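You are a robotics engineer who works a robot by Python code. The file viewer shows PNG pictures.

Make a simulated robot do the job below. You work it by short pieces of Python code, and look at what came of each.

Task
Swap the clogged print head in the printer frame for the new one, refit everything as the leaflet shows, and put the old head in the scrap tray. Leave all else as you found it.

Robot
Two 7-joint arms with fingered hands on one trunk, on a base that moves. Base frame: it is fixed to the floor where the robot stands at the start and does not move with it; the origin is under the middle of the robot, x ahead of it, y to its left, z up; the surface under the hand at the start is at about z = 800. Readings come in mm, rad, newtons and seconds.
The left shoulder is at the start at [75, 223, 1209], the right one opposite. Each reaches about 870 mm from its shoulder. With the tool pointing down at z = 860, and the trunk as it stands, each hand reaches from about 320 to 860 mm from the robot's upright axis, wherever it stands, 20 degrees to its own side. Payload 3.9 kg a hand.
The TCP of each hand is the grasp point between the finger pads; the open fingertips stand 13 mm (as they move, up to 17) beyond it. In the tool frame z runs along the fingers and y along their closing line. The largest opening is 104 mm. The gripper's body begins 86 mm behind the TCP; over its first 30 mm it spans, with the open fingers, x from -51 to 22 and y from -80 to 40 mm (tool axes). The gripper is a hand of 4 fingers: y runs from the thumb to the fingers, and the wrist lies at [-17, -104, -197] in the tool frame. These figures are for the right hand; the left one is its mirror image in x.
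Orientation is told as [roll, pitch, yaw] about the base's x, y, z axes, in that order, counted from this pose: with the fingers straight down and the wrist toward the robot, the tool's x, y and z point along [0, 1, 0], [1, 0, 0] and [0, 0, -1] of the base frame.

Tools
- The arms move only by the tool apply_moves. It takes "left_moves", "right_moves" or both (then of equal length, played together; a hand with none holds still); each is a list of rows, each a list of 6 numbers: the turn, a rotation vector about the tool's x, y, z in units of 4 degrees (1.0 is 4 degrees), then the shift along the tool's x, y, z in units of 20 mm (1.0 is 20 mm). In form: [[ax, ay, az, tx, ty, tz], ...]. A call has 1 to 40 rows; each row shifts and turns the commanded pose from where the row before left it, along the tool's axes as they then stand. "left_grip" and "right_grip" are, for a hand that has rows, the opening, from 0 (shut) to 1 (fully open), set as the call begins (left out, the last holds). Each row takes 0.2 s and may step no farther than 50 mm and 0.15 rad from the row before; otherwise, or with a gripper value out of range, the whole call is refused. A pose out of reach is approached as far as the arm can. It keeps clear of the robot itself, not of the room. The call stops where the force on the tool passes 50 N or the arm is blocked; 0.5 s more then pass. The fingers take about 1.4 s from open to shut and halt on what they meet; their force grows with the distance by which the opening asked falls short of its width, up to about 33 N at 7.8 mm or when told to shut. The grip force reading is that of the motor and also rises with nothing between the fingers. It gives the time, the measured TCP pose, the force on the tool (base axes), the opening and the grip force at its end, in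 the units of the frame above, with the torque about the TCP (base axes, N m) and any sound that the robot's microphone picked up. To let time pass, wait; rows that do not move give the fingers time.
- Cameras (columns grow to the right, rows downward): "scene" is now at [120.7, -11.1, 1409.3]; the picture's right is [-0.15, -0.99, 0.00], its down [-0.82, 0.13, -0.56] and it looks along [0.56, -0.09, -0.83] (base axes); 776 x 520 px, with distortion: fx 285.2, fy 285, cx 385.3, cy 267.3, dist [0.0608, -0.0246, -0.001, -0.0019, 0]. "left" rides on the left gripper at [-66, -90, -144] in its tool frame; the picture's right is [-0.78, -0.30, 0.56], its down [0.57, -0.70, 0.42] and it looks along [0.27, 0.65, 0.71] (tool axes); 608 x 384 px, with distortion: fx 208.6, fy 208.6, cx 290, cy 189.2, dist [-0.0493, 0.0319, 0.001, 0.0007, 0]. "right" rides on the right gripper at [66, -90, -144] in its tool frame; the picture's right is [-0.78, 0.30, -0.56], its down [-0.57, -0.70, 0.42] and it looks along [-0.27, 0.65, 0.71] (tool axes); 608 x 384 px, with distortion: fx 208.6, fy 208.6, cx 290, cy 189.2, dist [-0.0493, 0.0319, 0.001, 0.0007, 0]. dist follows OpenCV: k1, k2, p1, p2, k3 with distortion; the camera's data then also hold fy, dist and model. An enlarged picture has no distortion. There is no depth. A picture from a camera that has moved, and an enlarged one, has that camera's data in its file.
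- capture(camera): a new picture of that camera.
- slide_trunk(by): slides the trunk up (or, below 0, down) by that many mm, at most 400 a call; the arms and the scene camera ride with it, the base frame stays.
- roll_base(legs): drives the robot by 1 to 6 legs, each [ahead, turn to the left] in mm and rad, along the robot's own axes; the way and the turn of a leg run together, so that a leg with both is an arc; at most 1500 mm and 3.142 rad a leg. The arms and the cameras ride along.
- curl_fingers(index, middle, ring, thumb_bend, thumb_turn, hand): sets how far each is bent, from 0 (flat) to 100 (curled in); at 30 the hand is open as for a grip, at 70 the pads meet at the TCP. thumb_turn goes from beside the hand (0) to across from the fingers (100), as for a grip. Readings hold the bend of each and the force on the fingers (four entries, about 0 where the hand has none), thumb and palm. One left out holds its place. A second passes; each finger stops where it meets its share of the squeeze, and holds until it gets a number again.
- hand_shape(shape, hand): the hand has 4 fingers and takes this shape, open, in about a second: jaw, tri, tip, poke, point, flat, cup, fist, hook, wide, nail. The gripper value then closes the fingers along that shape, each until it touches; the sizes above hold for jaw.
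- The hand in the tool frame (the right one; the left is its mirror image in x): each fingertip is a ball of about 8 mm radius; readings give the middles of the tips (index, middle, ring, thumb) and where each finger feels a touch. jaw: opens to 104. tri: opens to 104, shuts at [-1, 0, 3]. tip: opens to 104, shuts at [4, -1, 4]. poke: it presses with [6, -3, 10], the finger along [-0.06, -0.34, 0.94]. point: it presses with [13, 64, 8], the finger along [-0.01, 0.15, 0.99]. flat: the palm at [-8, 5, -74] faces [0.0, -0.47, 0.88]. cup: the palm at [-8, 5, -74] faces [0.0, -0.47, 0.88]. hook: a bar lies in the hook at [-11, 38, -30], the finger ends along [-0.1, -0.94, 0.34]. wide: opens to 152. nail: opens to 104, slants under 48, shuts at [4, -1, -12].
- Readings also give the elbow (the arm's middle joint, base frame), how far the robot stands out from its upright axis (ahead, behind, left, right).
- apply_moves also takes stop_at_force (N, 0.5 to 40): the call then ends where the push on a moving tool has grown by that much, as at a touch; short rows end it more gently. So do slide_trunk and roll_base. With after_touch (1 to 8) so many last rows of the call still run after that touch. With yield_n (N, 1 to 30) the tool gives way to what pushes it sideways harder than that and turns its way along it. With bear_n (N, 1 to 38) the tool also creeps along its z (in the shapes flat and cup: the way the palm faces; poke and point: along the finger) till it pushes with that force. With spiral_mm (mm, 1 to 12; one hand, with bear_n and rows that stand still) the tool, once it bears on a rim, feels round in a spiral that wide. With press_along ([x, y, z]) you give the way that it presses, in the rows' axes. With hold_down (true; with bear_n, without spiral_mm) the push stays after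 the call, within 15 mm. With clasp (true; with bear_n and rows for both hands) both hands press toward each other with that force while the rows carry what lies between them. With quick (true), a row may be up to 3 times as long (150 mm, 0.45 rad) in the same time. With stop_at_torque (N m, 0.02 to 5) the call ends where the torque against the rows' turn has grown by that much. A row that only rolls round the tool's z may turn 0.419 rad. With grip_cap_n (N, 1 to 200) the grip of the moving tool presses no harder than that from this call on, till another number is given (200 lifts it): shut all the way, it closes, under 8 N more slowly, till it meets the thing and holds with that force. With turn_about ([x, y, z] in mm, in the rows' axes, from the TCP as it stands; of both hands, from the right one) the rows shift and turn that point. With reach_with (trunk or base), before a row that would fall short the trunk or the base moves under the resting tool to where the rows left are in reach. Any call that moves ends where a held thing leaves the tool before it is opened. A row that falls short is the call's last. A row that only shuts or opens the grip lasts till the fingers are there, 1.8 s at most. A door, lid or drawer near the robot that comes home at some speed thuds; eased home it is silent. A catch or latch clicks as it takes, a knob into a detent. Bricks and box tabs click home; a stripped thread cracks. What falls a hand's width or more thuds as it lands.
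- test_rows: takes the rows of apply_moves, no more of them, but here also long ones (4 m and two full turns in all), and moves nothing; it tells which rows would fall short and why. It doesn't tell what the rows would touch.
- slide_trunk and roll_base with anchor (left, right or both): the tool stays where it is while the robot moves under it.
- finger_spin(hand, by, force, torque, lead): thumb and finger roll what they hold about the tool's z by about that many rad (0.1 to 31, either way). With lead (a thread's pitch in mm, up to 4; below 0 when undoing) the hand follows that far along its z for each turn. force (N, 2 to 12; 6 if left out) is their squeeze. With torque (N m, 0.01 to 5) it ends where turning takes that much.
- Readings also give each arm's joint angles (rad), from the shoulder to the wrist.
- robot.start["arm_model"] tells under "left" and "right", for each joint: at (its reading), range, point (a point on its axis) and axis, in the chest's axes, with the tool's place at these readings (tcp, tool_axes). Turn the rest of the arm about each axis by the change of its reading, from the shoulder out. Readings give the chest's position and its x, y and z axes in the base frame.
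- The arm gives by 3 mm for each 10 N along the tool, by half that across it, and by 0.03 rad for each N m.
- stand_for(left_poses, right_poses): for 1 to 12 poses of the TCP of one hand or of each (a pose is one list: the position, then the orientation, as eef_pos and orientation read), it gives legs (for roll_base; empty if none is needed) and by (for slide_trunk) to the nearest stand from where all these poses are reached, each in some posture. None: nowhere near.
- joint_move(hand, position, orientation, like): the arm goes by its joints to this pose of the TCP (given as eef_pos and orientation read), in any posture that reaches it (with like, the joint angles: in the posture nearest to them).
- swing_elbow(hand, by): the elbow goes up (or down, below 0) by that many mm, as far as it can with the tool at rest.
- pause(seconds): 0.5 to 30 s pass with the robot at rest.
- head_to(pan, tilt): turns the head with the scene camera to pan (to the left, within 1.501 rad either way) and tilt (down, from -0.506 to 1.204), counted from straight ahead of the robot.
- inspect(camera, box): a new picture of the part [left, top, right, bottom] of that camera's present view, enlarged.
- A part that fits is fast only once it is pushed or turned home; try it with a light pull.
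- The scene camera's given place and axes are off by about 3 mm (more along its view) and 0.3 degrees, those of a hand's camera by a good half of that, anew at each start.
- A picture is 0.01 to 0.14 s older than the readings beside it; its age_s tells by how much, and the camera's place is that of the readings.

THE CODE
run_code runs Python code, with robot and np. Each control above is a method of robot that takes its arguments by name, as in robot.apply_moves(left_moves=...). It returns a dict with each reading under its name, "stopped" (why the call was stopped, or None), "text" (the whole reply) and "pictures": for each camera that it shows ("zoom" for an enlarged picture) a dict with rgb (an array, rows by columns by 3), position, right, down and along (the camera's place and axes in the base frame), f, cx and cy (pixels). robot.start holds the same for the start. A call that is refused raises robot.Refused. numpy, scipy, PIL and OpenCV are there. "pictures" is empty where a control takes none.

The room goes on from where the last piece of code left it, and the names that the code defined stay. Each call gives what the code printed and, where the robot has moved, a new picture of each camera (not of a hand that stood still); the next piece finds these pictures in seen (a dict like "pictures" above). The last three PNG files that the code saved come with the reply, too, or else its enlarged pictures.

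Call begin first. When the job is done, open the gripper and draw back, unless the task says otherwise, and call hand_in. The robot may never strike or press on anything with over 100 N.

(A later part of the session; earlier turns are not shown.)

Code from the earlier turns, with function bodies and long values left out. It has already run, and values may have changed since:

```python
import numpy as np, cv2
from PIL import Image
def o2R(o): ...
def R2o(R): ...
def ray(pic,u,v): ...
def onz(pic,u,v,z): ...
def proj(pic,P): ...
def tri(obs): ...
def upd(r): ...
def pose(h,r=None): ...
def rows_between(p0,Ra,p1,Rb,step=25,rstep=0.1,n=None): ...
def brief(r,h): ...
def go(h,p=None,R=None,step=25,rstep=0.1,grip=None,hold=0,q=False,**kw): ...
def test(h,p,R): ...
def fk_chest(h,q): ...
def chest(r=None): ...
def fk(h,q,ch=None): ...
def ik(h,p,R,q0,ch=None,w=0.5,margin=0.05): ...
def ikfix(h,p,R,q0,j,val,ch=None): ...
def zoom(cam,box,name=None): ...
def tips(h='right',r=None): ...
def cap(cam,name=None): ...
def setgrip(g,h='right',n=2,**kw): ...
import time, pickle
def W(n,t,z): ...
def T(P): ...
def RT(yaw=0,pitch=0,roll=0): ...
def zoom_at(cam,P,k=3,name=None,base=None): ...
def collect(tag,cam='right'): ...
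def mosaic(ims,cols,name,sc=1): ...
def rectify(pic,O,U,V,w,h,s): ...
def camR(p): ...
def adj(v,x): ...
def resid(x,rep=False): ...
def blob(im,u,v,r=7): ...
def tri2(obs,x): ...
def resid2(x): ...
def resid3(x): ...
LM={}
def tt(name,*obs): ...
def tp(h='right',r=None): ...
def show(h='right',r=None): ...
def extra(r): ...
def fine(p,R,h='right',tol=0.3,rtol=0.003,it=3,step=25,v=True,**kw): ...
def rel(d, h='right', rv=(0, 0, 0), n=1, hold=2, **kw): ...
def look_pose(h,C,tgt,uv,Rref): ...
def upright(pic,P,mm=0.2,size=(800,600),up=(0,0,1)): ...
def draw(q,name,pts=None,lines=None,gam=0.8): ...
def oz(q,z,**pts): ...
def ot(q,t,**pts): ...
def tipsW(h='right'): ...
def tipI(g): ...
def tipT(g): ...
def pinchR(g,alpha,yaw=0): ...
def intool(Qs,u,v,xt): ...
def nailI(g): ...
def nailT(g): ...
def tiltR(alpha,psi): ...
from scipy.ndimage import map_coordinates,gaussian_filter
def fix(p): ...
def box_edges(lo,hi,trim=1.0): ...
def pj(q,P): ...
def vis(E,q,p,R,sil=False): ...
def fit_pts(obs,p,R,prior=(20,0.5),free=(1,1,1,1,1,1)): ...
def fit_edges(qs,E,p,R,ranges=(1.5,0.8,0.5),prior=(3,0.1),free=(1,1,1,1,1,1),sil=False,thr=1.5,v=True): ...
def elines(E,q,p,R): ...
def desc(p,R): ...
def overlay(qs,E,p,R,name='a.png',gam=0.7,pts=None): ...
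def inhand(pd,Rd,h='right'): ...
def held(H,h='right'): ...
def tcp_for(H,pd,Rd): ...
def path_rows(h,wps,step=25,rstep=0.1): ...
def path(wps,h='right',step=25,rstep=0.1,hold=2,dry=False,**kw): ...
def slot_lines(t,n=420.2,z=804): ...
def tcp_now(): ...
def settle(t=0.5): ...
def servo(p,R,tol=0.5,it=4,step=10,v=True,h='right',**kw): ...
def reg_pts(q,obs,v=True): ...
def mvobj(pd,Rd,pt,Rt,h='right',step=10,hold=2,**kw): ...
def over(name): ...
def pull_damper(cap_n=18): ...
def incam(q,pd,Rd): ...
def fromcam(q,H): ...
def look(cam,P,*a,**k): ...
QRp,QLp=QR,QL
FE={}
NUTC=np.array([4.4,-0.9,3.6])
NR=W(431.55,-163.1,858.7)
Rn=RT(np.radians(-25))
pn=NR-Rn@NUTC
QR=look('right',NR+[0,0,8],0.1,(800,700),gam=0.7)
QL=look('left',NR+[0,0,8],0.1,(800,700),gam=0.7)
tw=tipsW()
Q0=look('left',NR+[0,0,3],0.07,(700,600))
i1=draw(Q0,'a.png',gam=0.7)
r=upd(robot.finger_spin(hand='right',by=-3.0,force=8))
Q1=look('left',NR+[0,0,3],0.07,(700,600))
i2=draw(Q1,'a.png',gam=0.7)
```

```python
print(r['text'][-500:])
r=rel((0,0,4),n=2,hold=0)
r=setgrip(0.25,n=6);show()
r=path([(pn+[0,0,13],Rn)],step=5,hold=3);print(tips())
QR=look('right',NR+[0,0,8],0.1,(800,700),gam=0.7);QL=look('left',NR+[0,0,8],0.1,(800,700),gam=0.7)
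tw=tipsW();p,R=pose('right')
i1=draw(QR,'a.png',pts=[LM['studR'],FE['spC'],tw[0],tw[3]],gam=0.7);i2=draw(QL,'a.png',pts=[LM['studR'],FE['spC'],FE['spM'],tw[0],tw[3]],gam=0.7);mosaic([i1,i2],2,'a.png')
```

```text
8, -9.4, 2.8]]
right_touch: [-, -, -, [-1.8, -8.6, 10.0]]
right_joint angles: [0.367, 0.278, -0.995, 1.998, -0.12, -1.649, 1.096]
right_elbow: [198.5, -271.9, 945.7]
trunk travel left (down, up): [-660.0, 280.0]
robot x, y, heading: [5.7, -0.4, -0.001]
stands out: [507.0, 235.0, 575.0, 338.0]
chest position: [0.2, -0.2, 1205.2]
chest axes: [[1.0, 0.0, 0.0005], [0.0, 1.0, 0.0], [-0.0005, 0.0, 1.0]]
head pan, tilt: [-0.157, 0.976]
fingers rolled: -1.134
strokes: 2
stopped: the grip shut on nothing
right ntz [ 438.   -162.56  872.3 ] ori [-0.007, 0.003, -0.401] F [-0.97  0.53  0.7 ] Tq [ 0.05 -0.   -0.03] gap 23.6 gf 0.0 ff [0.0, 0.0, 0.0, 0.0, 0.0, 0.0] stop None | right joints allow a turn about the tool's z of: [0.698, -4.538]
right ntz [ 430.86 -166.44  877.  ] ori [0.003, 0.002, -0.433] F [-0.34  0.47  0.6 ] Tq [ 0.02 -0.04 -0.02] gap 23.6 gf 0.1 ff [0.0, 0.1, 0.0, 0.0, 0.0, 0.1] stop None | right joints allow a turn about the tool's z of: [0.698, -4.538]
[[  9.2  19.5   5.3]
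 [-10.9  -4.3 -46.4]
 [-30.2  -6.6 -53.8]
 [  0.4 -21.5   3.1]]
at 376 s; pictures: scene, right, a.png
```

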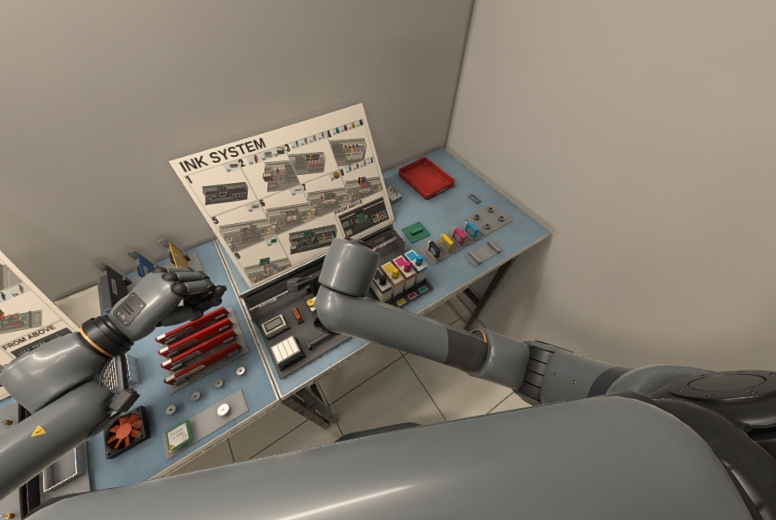

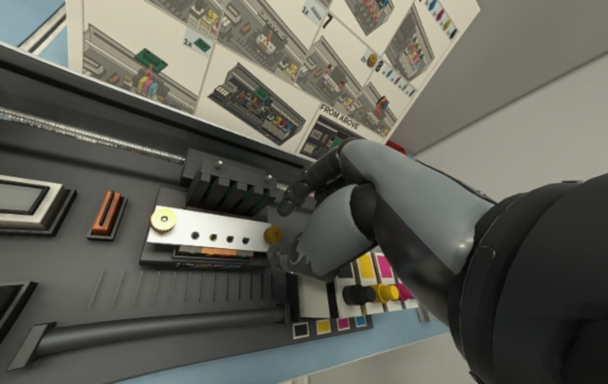

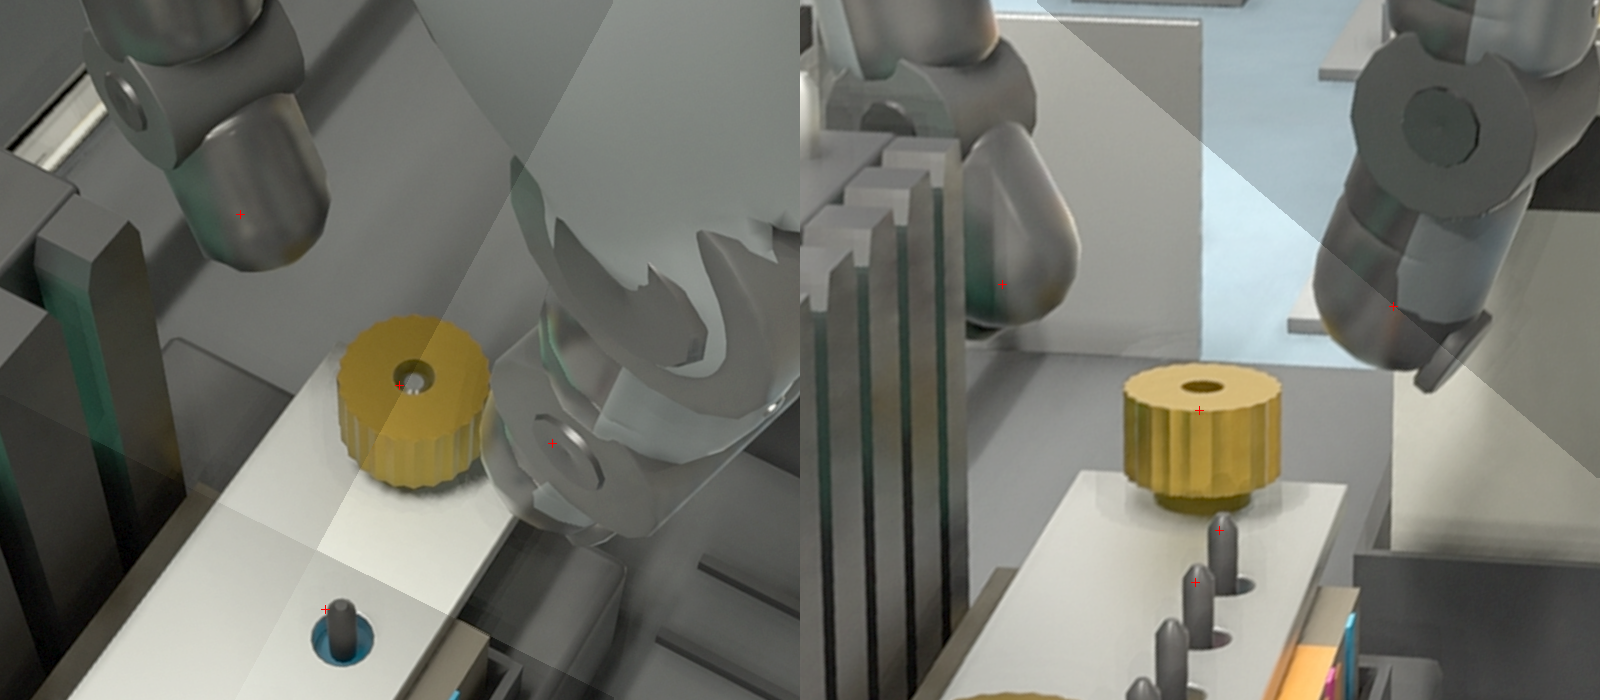

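```python
r=rel((0,0,25),n=2,hold=0)
r=upd(robot.hand_shape(shape='tri',hand='right'));r=setgrip(0.2,n=6);print(tips())
TRIC=np.array([-0.9,-2.0,3.6])
Rn=RT(np.radians(-55));pn=W(431.55,-163.1,858.3)-Rn@TRIC
r=path([(pn+[0,0,40],Rn),(pn+[0,0,12],Rn)],step=10,hold=3)
def two(P,mm=0.1,size=(800,700),pts=None,name='a.png'):
    global QR,QL
    QR=look('right',P,mm,size);QL=look('left',P,mm,size)
    mosaic([draw(QR,name,pts=pts,gam=0.7),draw(QL,name,pts=pts,gam=0.7)],2,name)
tw=tipsW();two(NR+[0,0,8],pts=[LM['studR'],FE['spC'],FE['spM'],tw[0],tw[1],tw[3]]);print(T(tw))
```

```text
[[  8.1  18.3   4. ]
 [-11.4  18.6   4.5]
 [-30.2  -6.6 -53.8]
 [  0.  -19.8   3. ]]
right ntz [ 433.13 -163.5   872.4 ] ori [0.002, -0.004, -0.963] F [-0.55  0.24 -0.3 ] Tq [ 0.02  0.01 -0.01] gap 20.0 gf 0.0 ff [0.1, 0.1, 0.0, 0.1, 0.1, 0.1] stop None | right joints allow a turn about the tool's z of: [0.175, -5.061]
[[ 450.24 -173.9   868.49]
 [ 434.41 -185.29  867.95]
 [ 404.35 -175.21  926.11]
 [ 421.83 -147.25  869.32]]
at 383 s; pictures: scene, right, a.png
```

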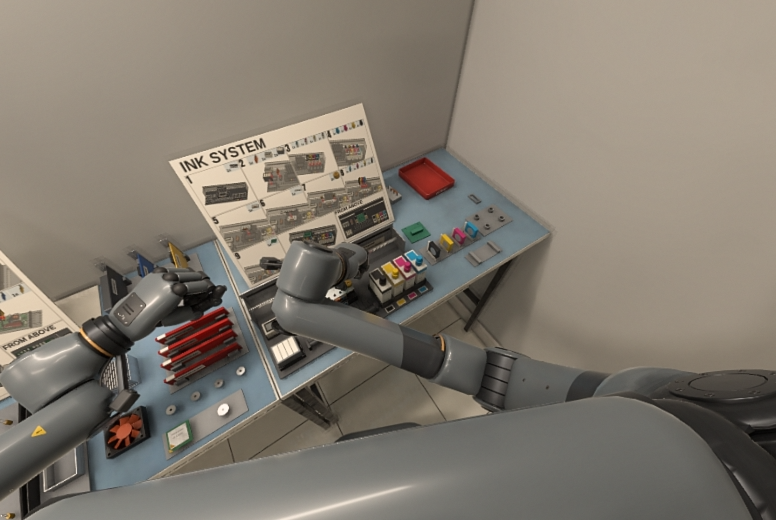

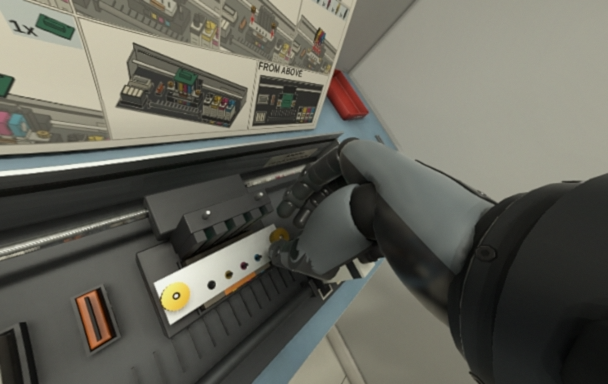

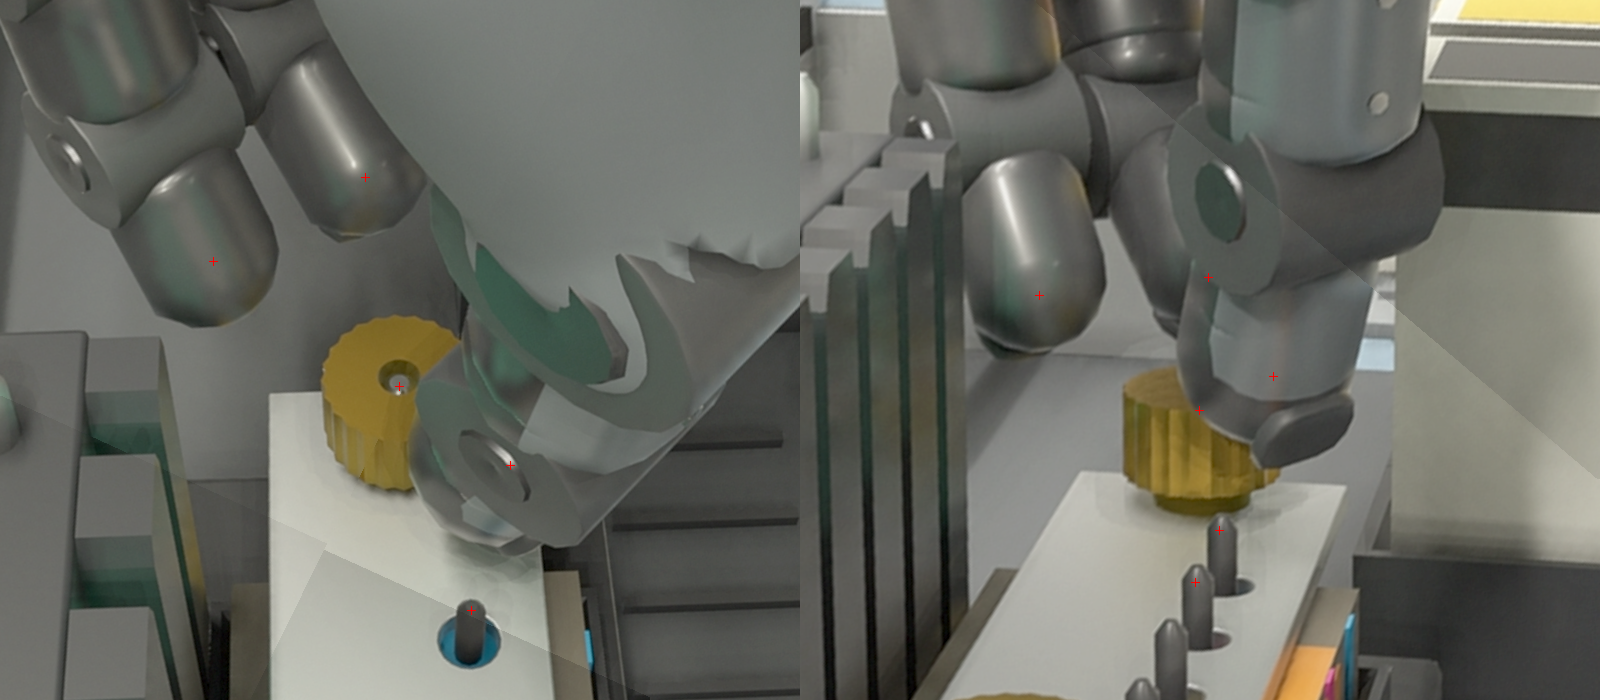

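```python
def spin_rows(deg,n,dz=0):
    return [[0,0,-deg/4/n,0,0,-dz/20/n]]*n
def turn(deg,n=None,dz=0,c=None,hold=1,**kw):
    c=TRIC if c is None else c
    n=n or max(1,int(np.ceil(abs(deg)/6)))
    return upd(robot.apply_moves(right_moves=spin_rows(deg,n,dz)+[[0]*6]*hold,turn_about=[float(c[0]),float(c[1]),0.],**kw))
r=turn(10);r=rel((0,0,-11.3),n=8,hold=2,stop_at_force=3);show()
r=setgrip(0.0,n=5,grip_cap_n=18);show();print(tips())
ims=[draw(look('left',NR+[0,0,2],0.07,(500,450)),'a.png',gam=0.7)]
for i in range(5):
    r=turn(5,n=2,hold=2);show()
    ims.append(draw(look('left',NR+[0,0,2],0.07,(500,450)),'a.png',gam=0.7))
print(tips());mosaic(ims,3,'a.png')
```

```text
right ntz [ 434.08 -163.81  861.6 ] ori [-0.001, -0.003, -0.788] F [0.03 0.31 0.7 ] Tq [ 0.02 -0.02  0.03] gap 20.4 gf 0.0 ff [0.0, 0.0, 0.0, 0.0, 0.6, 0.0] stop stopped in row 10 (right hand): the force on the tool changed by as much as was asked; the commanded pose now lies on the row's line, as far along as the tool got | right joints allow a turn about the tool's z of: [0.349, -4.887] / stopped in row 10 (right hand): the force on the tool changed by as much as was asked; the commanded pose now lies on the row's line, as far along as the tool got
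right ntz [ 435.1  -162.72  862.1 ] ori [0.001, -0.004, -0.788] F [ 2.34  1.38 -0.3 ] Tq [-0.   -0.01  0.01] gap 5.2 gf 18.1 ff [9.0, 9.7, 0.0, 0.0, 15.1, 0.1] stop None | right joints allow a turn about the tool's z of: [0.349, -4.887]
[[  7.    6.    5. ]
 [-10.6   8.3   3.7]
 [-29.7  -5.6 -63.7]
 [ -0.5 -15.6   1.6]]
right ntz [ 435.3  -162.26  862.  ] ori [-0.001, -0.008, -0.705] F [0.16 2.87 0.1 ] Tq [ 0.    0.   -0.03] gap 5.2 gf 17.8 ff [7.5, 10.1, 0.0, 0.0, 15.8, 0.0] stop None | right joints allow a turn about the tool's z of: [0.349, -4.887]
right ntz [ 435.2  -161.24  861.5 ] ori [-0.0, -0.008, -0.62] F [ 0.75  1.97 -0.9 ] Tq [-0.01 -0.02 -0.07] gap 5.3 gf 17.8 ff [7.2, 11.8, 0.0, 0.0, 17.4, 0.0] stop None | right joints allow a turn about the tool's z of: [0.524, -4.712]
right ntz [ 434.63 -161.54  863.  ] ori [0.001, -0.008, -0.533] F [ 0.38  2.13 -0.4 ] Tq [ 0.01 -0.02 -0.07] gap 5.3 gf 17.8 ff [7.6, 12.6, 0.1, 0.0, 18.3, 0.0] stop None | right joints allow a turn about the tool's z of: [0.524, -4.712]
right ntz [ 434.23 -161.47  863.  ] ori [-0.0, -0.004, -0.442] F [0.03 3.58 0.5 ] Tq [-0.01 -0.01 -0.06] gap 5.3 gf 17.6 ff [8.4, 12.4, 0.0, 0.0, 17.8, 0.0] stop None | right joints allow a turn about the tool's z of: [0.698, -4.538]
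right ntz [ 433.31 -161.07  862.  ] ori [-0.001, -0.006, -0.355] F [-1.95  3.03 -0.4 ] Tq [ 0.02 -0.02 -0.08] gap 5.2 gf 17.9 ff [9.9, 10.4, 0.0, 0.1, 16.8, 0.0] stop None | right joints allow a turn about the tool's z of: [0.698, -4.538]
[[  7.6   6.1   4.2]
 [-11.3   6.5   2.6]
 [-30.7  -4.4 -63.9]
 [ -1.7 -15.2   2.1]]
at 394 s; pictures: scene, right, a.png
```

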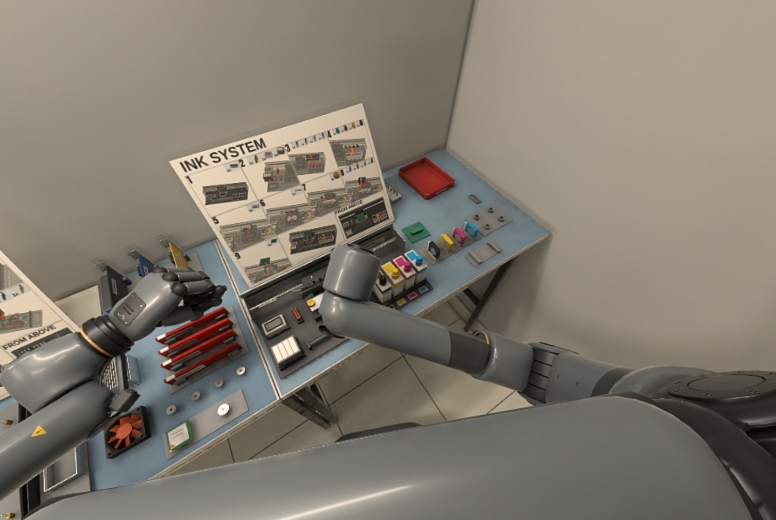

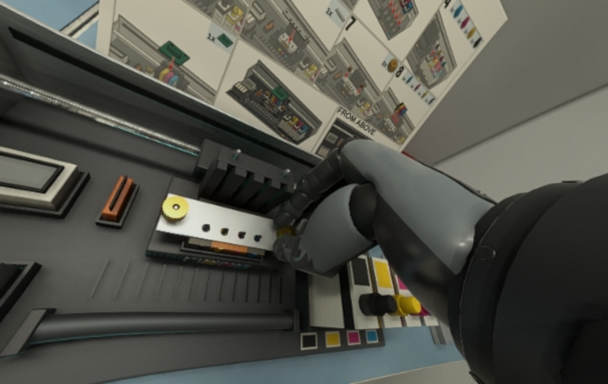

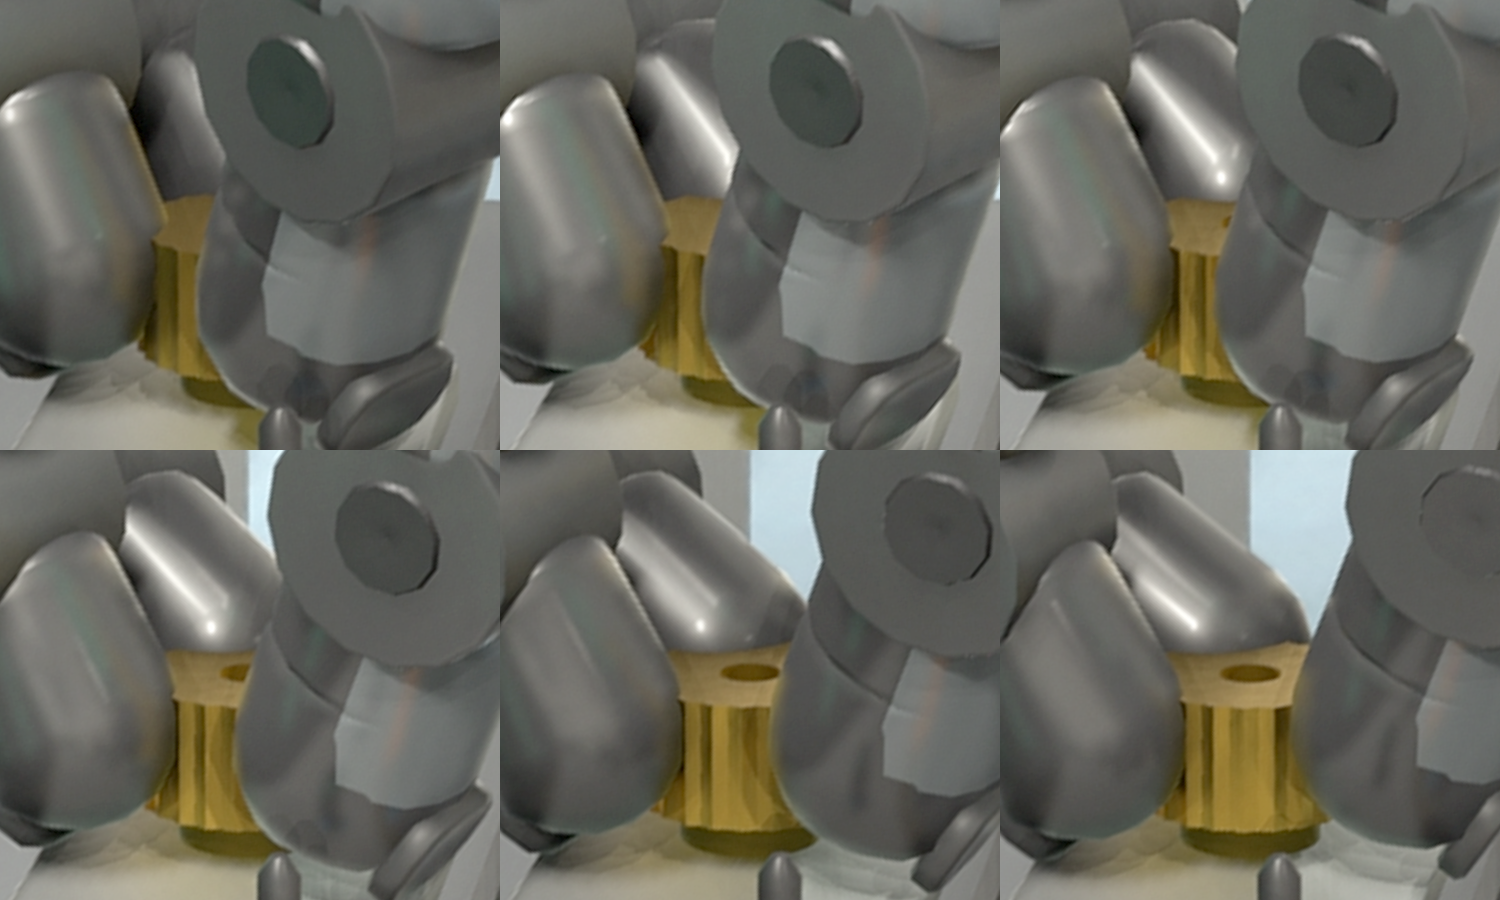

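```python
TRIC=np.array([-1.7,-2.4,3.6])
def stroke(deg,dz=0,force=18,openg=0.17,**kw):
    r=setgrip(openg,n=1)
    r=turn(-deg,hold=0)
    r=setgrip(0.0,n=2,grip_cap_n=force);g0=r['right_finger_gap']
    r=turn(deg,n=max(1,int(abs(deg)/5)),dz=dz,hold=2,**kw)
    p,o=tp();print('t %.0f'%r['time_s'],'ntz',p,'yaw %.1f'%np.degrees(o[2]),'F',T(np.array(r['right_force'])),'Tz',r['right_wrist_torque'][2],'gap',g0,r['right_finger_gap'],r['right_finger forces'],r['stopped'],'heard' in r['text'] and r['text'].split('heard')[1])
    return r
ims=[]
for i in range(6):
    r=stroke(26)
    ims.append(draw(look('left',NR+[0,0,-2],0.07,(500,450)),'a.png',gam=0.7))
    if r['stopped'] or r['right_finger_gap']<3: break
mosaic(ims,3,'a.png')
```

```text
t 400 ntz [ 434.09 -161.52  861.8 ] yaw -20.3 F [-1.41  3.78 -0.6 ] Tz -0.1 gap 6.5 5.6 [7.1, 11.5, 0.0, 0.0, 18.7, 0.0] None False
t 406 ntz [ 433.34 -162.5   861.9 ] yaw -20.3 F [-1.87  1.47  0.4 ] Tz -0.08 gap 4.5 4.4 [9.8, 10.4, 0.0, 0.0, 18.9, 0.0] None False
t 413 ntz [ 433.11 -164.8   861.  ] yaw -20.2 F [-4.26 -3.27  1.2 ] Tz -0.06 gap 2.0 3.0 [13.7, 9.9, 0.1, 0.0, 19.2, 0.0] None False
t 419 ntz [ 432.2  -162.11  861.5 ] yaw -20.1 F [-2.81  0.57 -0.4 ] Tz -0.03 gap 7.3 5.8 [7.3, 10.8, 0.1, 0.1, 16.6, 0.0] None False
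t 426 ntz [ 433.66 -161.77  861.2 ] yaw -20.3 F [-2.74  0.97 -0.9 ] Tz -0.08 gap 7.8 6.7 [8.7, 9.5, 0.1, 0.0, 16.9, 0.0] None False
t 431 ntz [ 434.46 -160.92  861.7 ] yaw -20.2 F [-1.99  2.94 -0.5 ] Tz -0.08 gap 5.1 5.6 [6.6, 11.9, 0.1, 0.1, 18.5, 0.0] None False
at 431 s; pictures: scene, a.png
```

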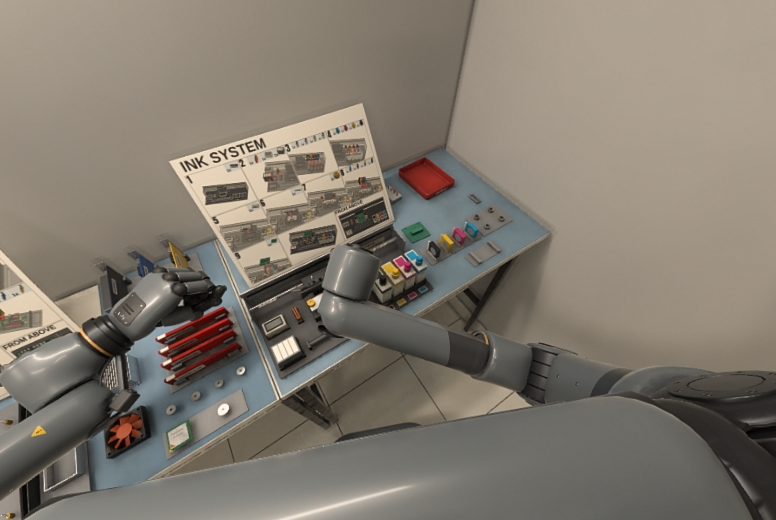

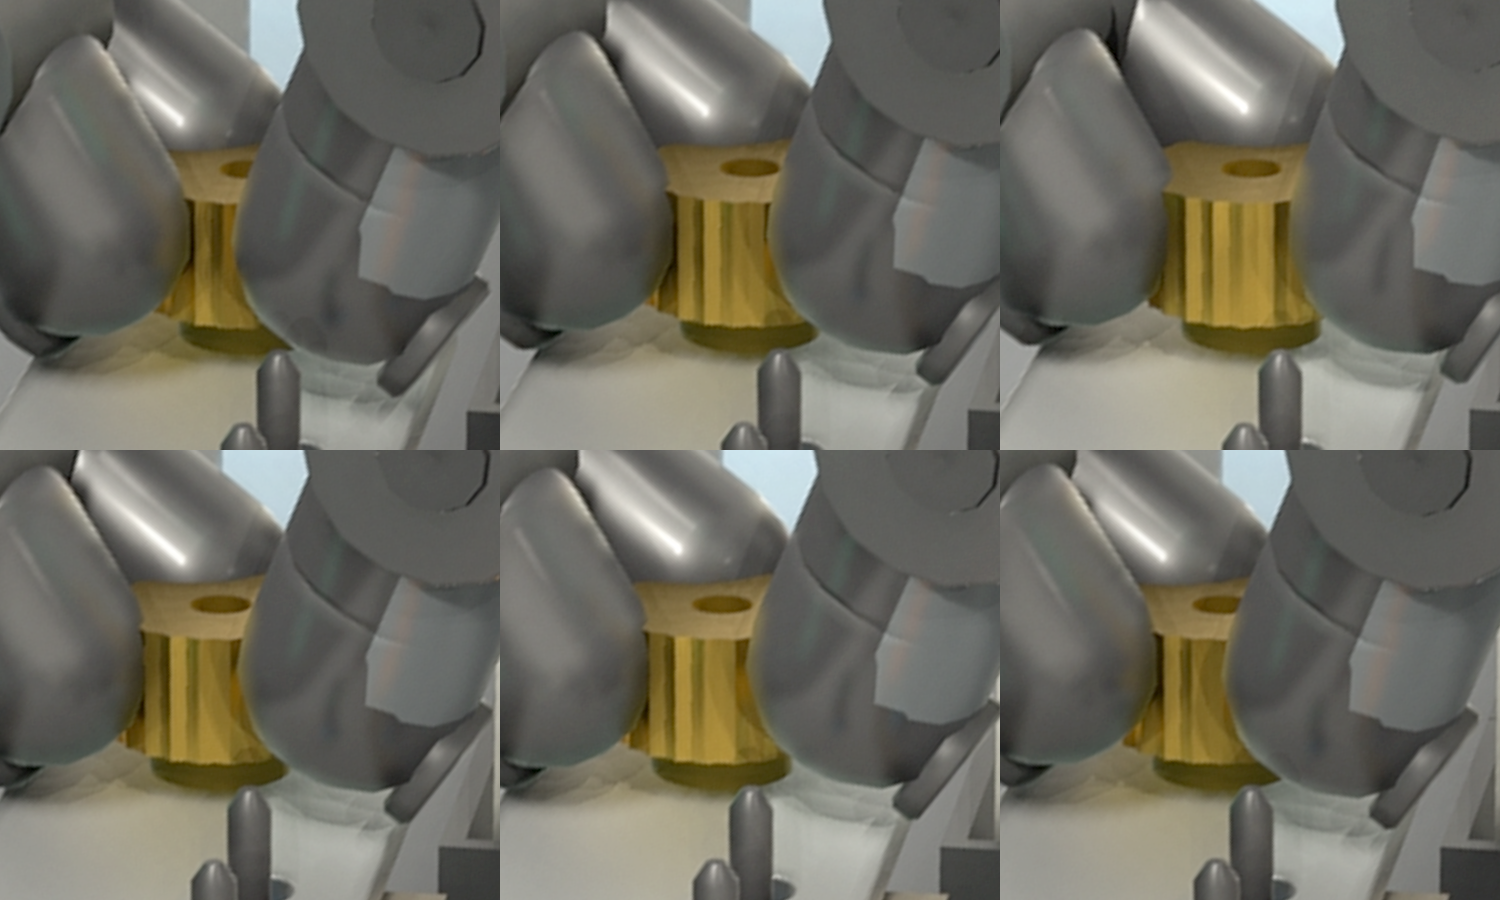

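```python
def nutshot(P=NR): 
    q=look('left',P+[0,0,-2],0.05,(500,450));return draw(q,'a.png',gam=0.7)
r=setgrip(0.22,n=3);ims=[nutshot()]
r=turn(-12);r=setgrip(0.0,n=4,grip_cap_n=30);show();print(tips());ims.append(nutshot())
for i in range(3):
    r=turn(4,n=2,hold=3);show();ims.append(nutshot())
r=setgrip(0.22,n=3);ims.append(nutshot());mosaic(ims,3,'a.png')
```

```text
right ntz [ 435.64 -160.23  861.  ] ori [-0.003, -0.002, -0.562] F [0.48 3.61 1.2 ] Tq [-0.02 -0.    0.01] gap 5.3 gf 29.8 ff [11.8, 19.2, 0.1, 0.0, 25.5, 0.0] stop None | right joints allow a turn about the tool's z of: [0.524, -4.712]
[[  7.    3.9   1.7]
 [-10.8   7.9   3.5]
 [-30.1  -7.4 -62.5]
 [  1.4 -13.5   2.1]]
right ntz [ 435.36 -160.11  860.9 ] ori [-0.005, -0.003, -0.491] F [ 1.04  3.15 -0.9 ] Tq [-0.04  0.02 -0.01] gap 4.7 gf 29.5 ff [11.9, 18.6, 0.0, 0.0, 25.8, 0.0] stop None | right joints allow a turn about the tool's z of: [0.698, -4.538]
right ntz [ 433.34 -160.76  861.2 ] ori [-0.004, -0.001, -0.426] F [0.02 3.81 0.1 ] Tq [-0.03 -0.03 -0.04] gap 4.7 gf 29.7 ff [11.3, 20.3, 0.0, 0.1, 27.7, 0.0] stop None | right joints allow a turn about the tool's z of: [0.698, -4.538]
right ntz [ 433.13 -160.23  861.1 ] ori [-0.004, 0.0, -0.352] F [-2.58  6.36 -0.3 ] Tq [-0.04 -0.06 -0.04] gap 5.2 gf 30.7 ff [10.3, 21.1, 0.1, 0.1, 29.8, 0.0] stop None | right joints allow a turn about the tool's z of: [0.698, -4.538]
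at 442 s; pictures: scene, right, a.png
```

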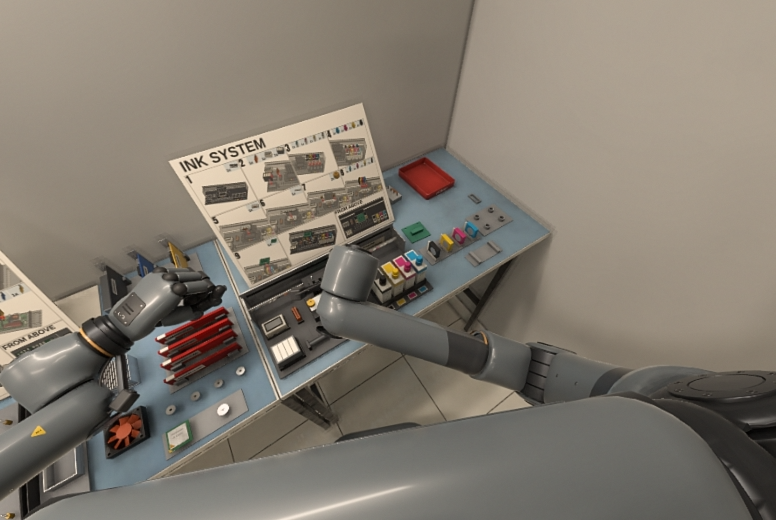

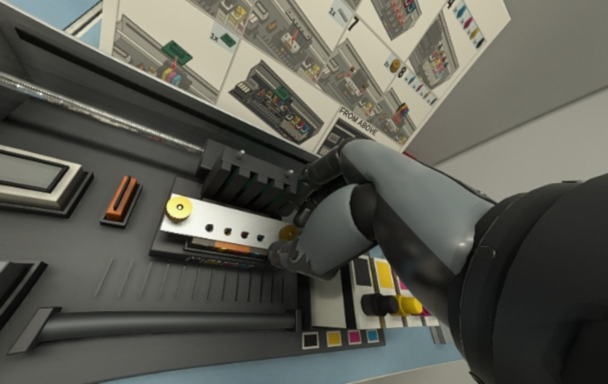

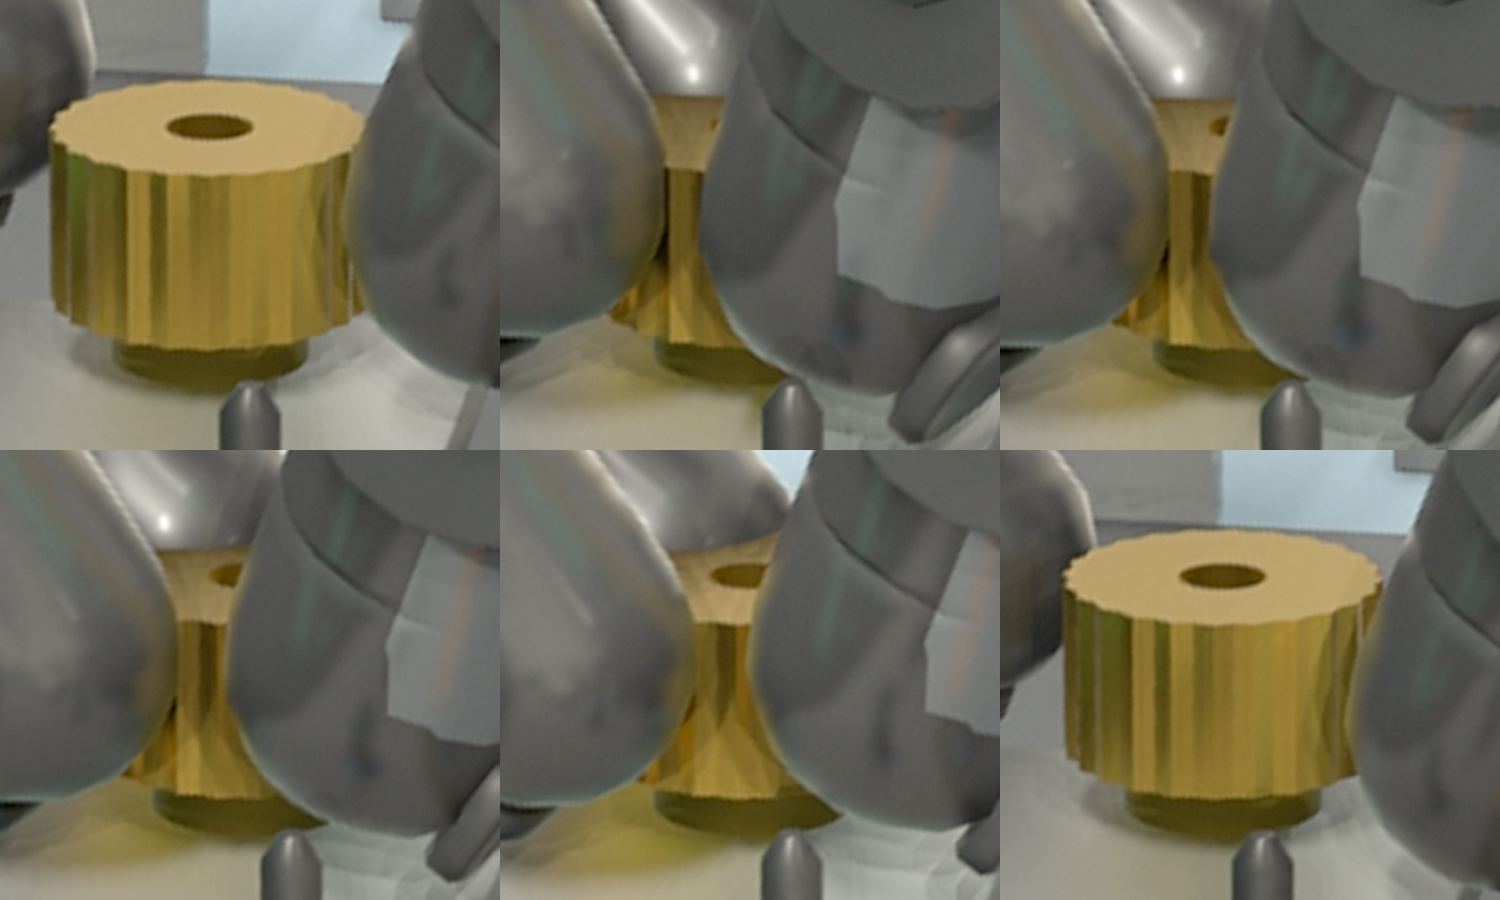

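```python
qn=look('left',W(429,-152,856),0.05,(500,600));qo=upright(QLp,W(429,-152,856),0.05,(500,600))
mosaic([draw(qo,'a.png',gam=0.7),draw(qn,'a.png',gam=0.7)],2,'a.png')
c=W(431.39,-73.09,861);ang=np.linspace(0,2*np.pi,720,endpoint=False)
uv=pj(QRp,c+7.7*np.c_[np.cos(ang),np.sin(ang),0*ang]);g=QRp['rgb'][...,0].astype(float)
pr=map_coordinates(g,[uv[:,1],uv[:,0]],order=1);F=abs(np.fft.rfft(pr));print(np.argsort(-F[10:40])[:3]+10)
def feat_y(q,u,v,w,h):
    g=q['rgb'][v-h:v+h,u-w:u+w].astype(float).mean((1,2));return v-h+np.argmax(abs(np.gradient(gaussian_filter(g,2))))
```

```text
[24 23 25]
at 442 s; pictures: a.png
```

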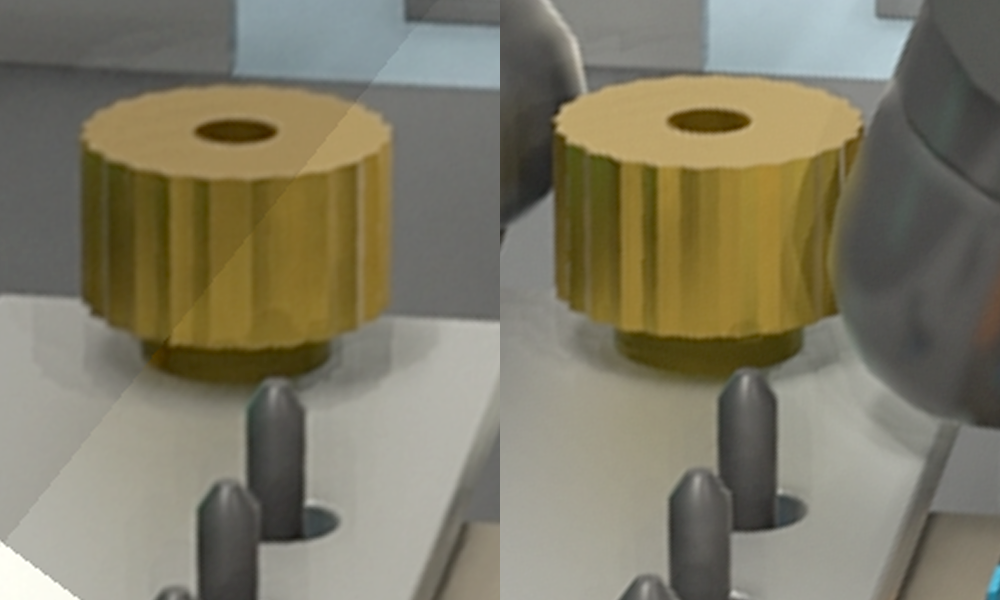

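```python
def strip(P=NR):
    b=cap('left');z=fix(zoom_at('left',P,6,base=b));q=upright(z,P+[0,0,-3],0.04,(600,400));return q
def strips(qs,name='a.png'):
    # align on the spike tip (dark on light), then stack a band of the knurl
    ref=cv2.cvtColor(qs[0]['rgb'],cv2.COLOR_RGB2GRAY);out=[]
    for q in qs: out.append((255*(q['rgb'][150:230]/255.)**0.7).astype(np.uint8))
    Image.fromarray(np.vstack(out)).save(name)
qs=[strip()];log=[]
r=turn(-21);qs.append(strip())
r=setgrip(0.0,n=4,grip_cap_n=25);qs.append(strip())
for i in range(8):
    r=turn(3,n=1,hold=3);qs.append(strip());log.append((r['right_wrist_torque'][2],*np.round(T(np.array(r['right_force']))[:2],1)))
r=setgrip(0.22,n=3);qs.append(strip());show()
print(log);strips(qs)
```

```text
right ntz [ 435.21 -162.22  862.9 ] ori [-0.004, -0.004, -0.306] F [ 0.77 -0.23 -0.4 ] Tq [-0.03 -0.01 -0.02] gap 24.1 gf 0.1 ff [0.0, 0.0, 0.1, 0.0, 0.0, 0.1] stop None | right joints allow a turn about the tool's z of: [0.873, -4.363]
[(-0.03, np.float64(-2.8), np.float64(1.4)), (-0.08, np.float64(-3.5), np.float64(2.4)), (-0.04, np.float64(-4.3), np.float64(1.7)), (-0.01, np.float64(-3.4), np.float64(2.7)), (-0.1, np.float64(-3.5), np.float64(1.9)), (-0.03, np.float64(-4.4), np.float64(1.1)), (-0.03, np.float64(-3.2), np.float64(1.5)), (-0.01, np.float64(-3.6), np.float64(1.5))]
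at 454 s; pictures: scene, a.png
```

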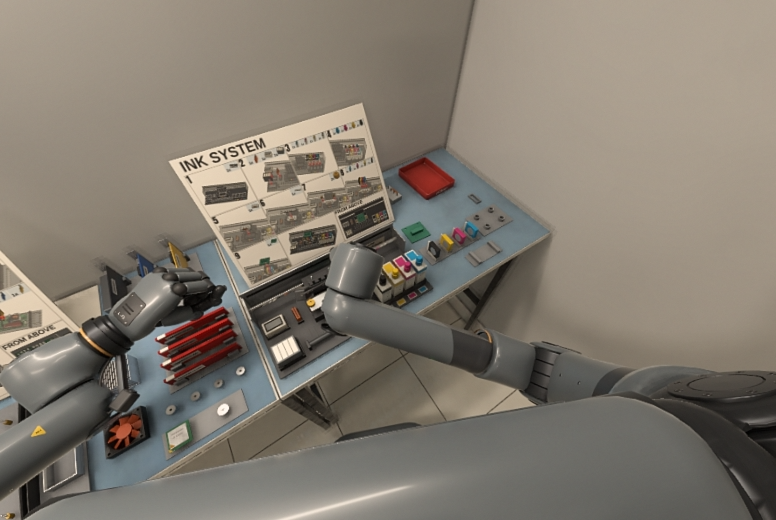

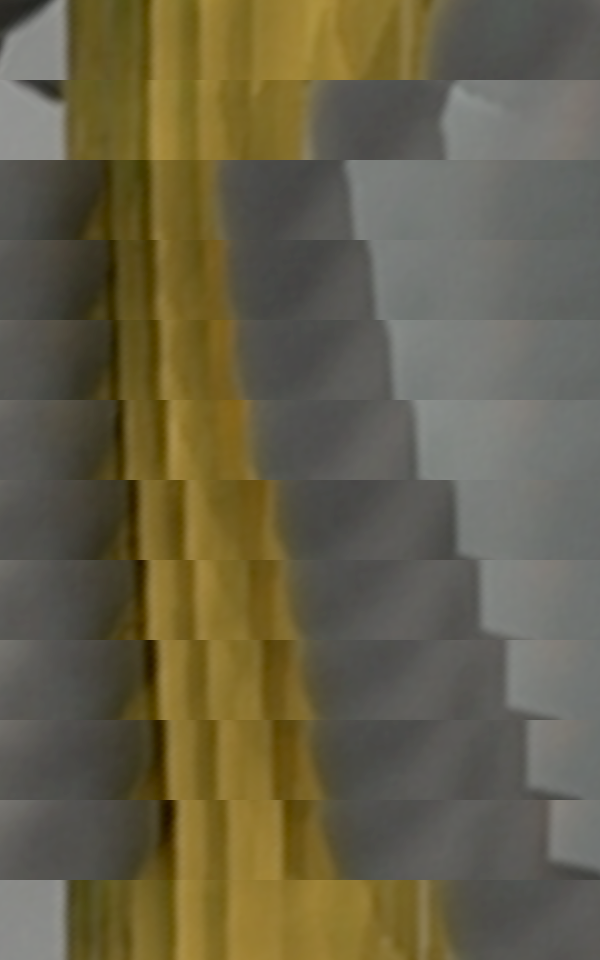

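```python
r=turn(-8);r=setgrip(0.0,n=4,grip_cap_n=25);show()
q0=look('left',W(429,-152,856),0.05,(500,600))
r=rel((0,0,2.0),n=2,hold=3);show()
q1=look('left',W(429,-152,856),0.05,(500,600))
r=rel((0,0,-2.0),n=2,hold=2);show()
mosaic([draw(q0,'a.png',gam=0.7),draw(q1,'a.png',gam=0.7)],2,'a.png')
```

```text
right ntz [ 433.11 -162.29  862.5 ] ori [-0.004, -0.004, -0.441] F [-0.21  0.53 -0.4 ] Tq [-0.01 -0.02  0.01] gap 4.2 gf 17.3 ff [8.2, 10.1, 0.0, 0.1, 16.3, 0.1] stop None | right joints allow a turn about the tool's z of: [0.698, -4.538]
right ntz [ 433.11 -162.29  862.9 ] ori [-0.003, -0.005, -0.441] F [-1.34 -0.07 -3.7 ] Tq [-0.06 -0.02  0.04] gap 4.0 gf 25.0 ff [11.4, 13.7, 0.0, 0.0, 22.4, 0.0] stop None | right joints allow a turn about the tool's z of: [0.698, -4.538]
right ntz [ 433.25 -162.46  862.6 ] ori [-0.004, -0.006, -0.442] F [ 0.29 -0.34  0.5 ] Tq [-0.02 -0.02  0.06] gap 4.1 gf 17.4 ff [8.7, 10.9, 0.0, 0.0, 16.7, 0.1] stop None | right joints allow a turn about the tool's z of: [0.698, -4.538]
at 459 s; pictures: scene, right, a.png
```

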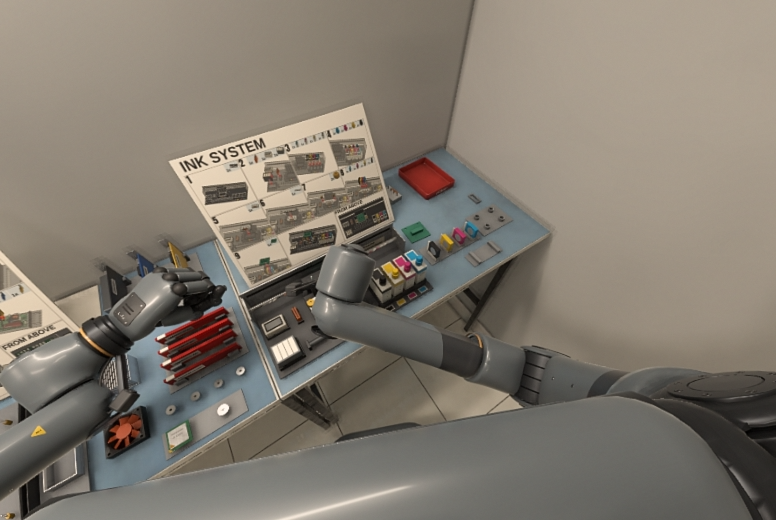

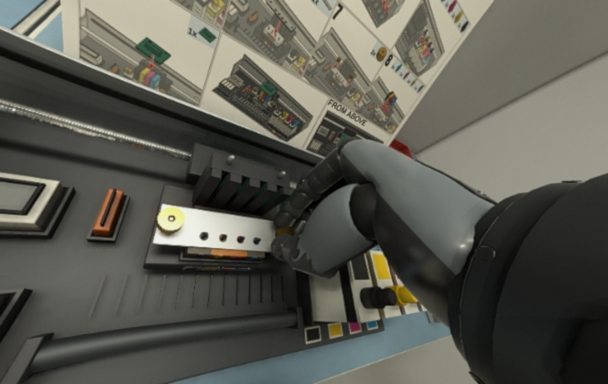

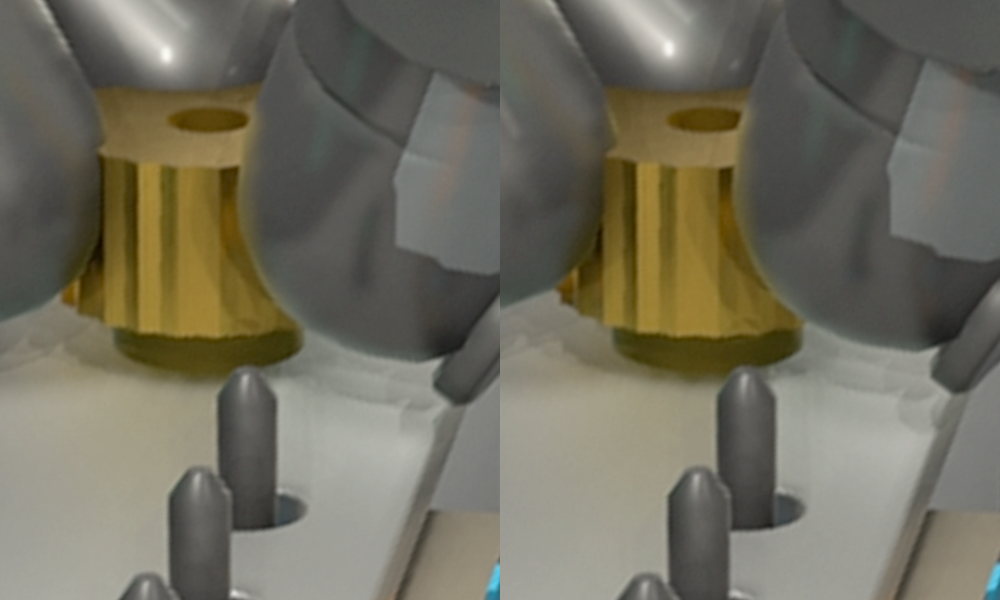

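```python
r=turn(7);t0=time.time();qs=[]
def stroke2(deg,dz=0,force=26,openg=0.19,shot=None,P=NR):
    r=setgrip(openg,n=1)
    if shot is not None: shot.append(upright(fix(zoom_at('left',P,6)),P+[0,0,-3],0.06,(360,330)))
    r=turn(-deg,hold=1)
    r=setgrip(0.0,n=3,grip_cap_n=force);g0=r['right_finger_gap']
    r=turn(deg,n=max(1,int(abs(deg)/4)),dz=dz,hold=3)
    p,o=tp();print('t %.0f'%r['time_s'],'ntz',p,'yaw %.1f'%np.degrees(o[2]),'F',T(np.array(r['right_force'])),'Tz',r['right_wrist_torque'][2],'gap',g0,r['right_finger_gap'],'gf',r['right_gripper_force'],r['stopped'],'heard' in r['text'] and r['text'].split('heard')[1])
    return r
for i in range(12):
    r=stroke2(27,shot=qs)
    if r['stopped'] or r['right_finger_gap']<1.5 or 'heard' in r['text']: break
mosaic([draw(q,'a.png',gam=0.7) for q in qs],4,'a.png');print(time.time()-t0)
```

```text
t 466 ntz [ 434.07 -161.07  862.3 ] yaw -18.2 F [-0.56  2.97 -0.4 ] Tz -0.05 gap 4.7 3.0 gf 26.4 None False
t 473 ntz [ 433.75 -161.81  862.  ] yaw -18.4 F [-0.75 -0.22 -0.5 ] Tz -0.02 gap 4.9 5.8 gf 23.6 None False
t 480 ntz [ 435.03 -160.62  861.4 ] yaw -18.3 F [3.38 4.53 0.  ] Tz -0.07 gap 5.3 4.5 gf 26.0 None False
t 487 ntz [ 433.33 -161.52  862.2 ] yaw -17.9 F [-1.73  0.53  0.3 ] Tz -0.05 gap 3.2 3.0 gf 26.1 None False
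t 494 ntz [ 433.89 -160.23  861.6 ] yaw -18.3 F [-1.42  3.01  0.5 ] Tz -0.05 gap 5.2 4.7 gf 26.4 None False
t 500 ntz [ 433.8 -162.7  861.6] yaw -18.5 F [-0.8   0.67 -0.1 ] Tz -0.01 gap 4.6 3.8 gf 18.3 None False
t 507 ntz [ 434.25 -160.17  862.4 ] yaw -18.3 F [-0.98  3.26 -0.5 ] Tz 0.0 gap 4.8 4.3 gf 26.3 None False
t 514 ntz [ 433.98 -162.78  861.  ] yaw -18.2 F [-3.22  2.38 -0.3 ] Tz -0.03 gap 5.8 4.0 gf 26.8 None False
t 520 ntz [ 434.76 -159.74  861.9 ] yaw -18.2 F [-0.51  2.08  0.3 ] Tz -0.01 gap 6.0 4.6 gf 26.1 None False
t 527 ntz [ 433.06 -160.64  862.3 ] yaw -18.2 F [-2.07  1.01  1.3 ] Tz -0.04 gap 2.1 1.9 gf 25.6 None False
t 533 ntz [ 433.91 -161.44  861.2 ] yaw -18.2 F [-1.   -0.55 -0.4 ] Tz -0.07 gap 4.2 5.6 gf 17.8 None False
t 540 ntz [ 433.35 -162.72  861.6 ] yaw -18.1 F [-1.95  0.52  1.  ] Tz -0.01 gap 6.3 5.9 gf 19.4 None False
169.04824113845825
at 540 s; pictures: scene, right, a.png
```

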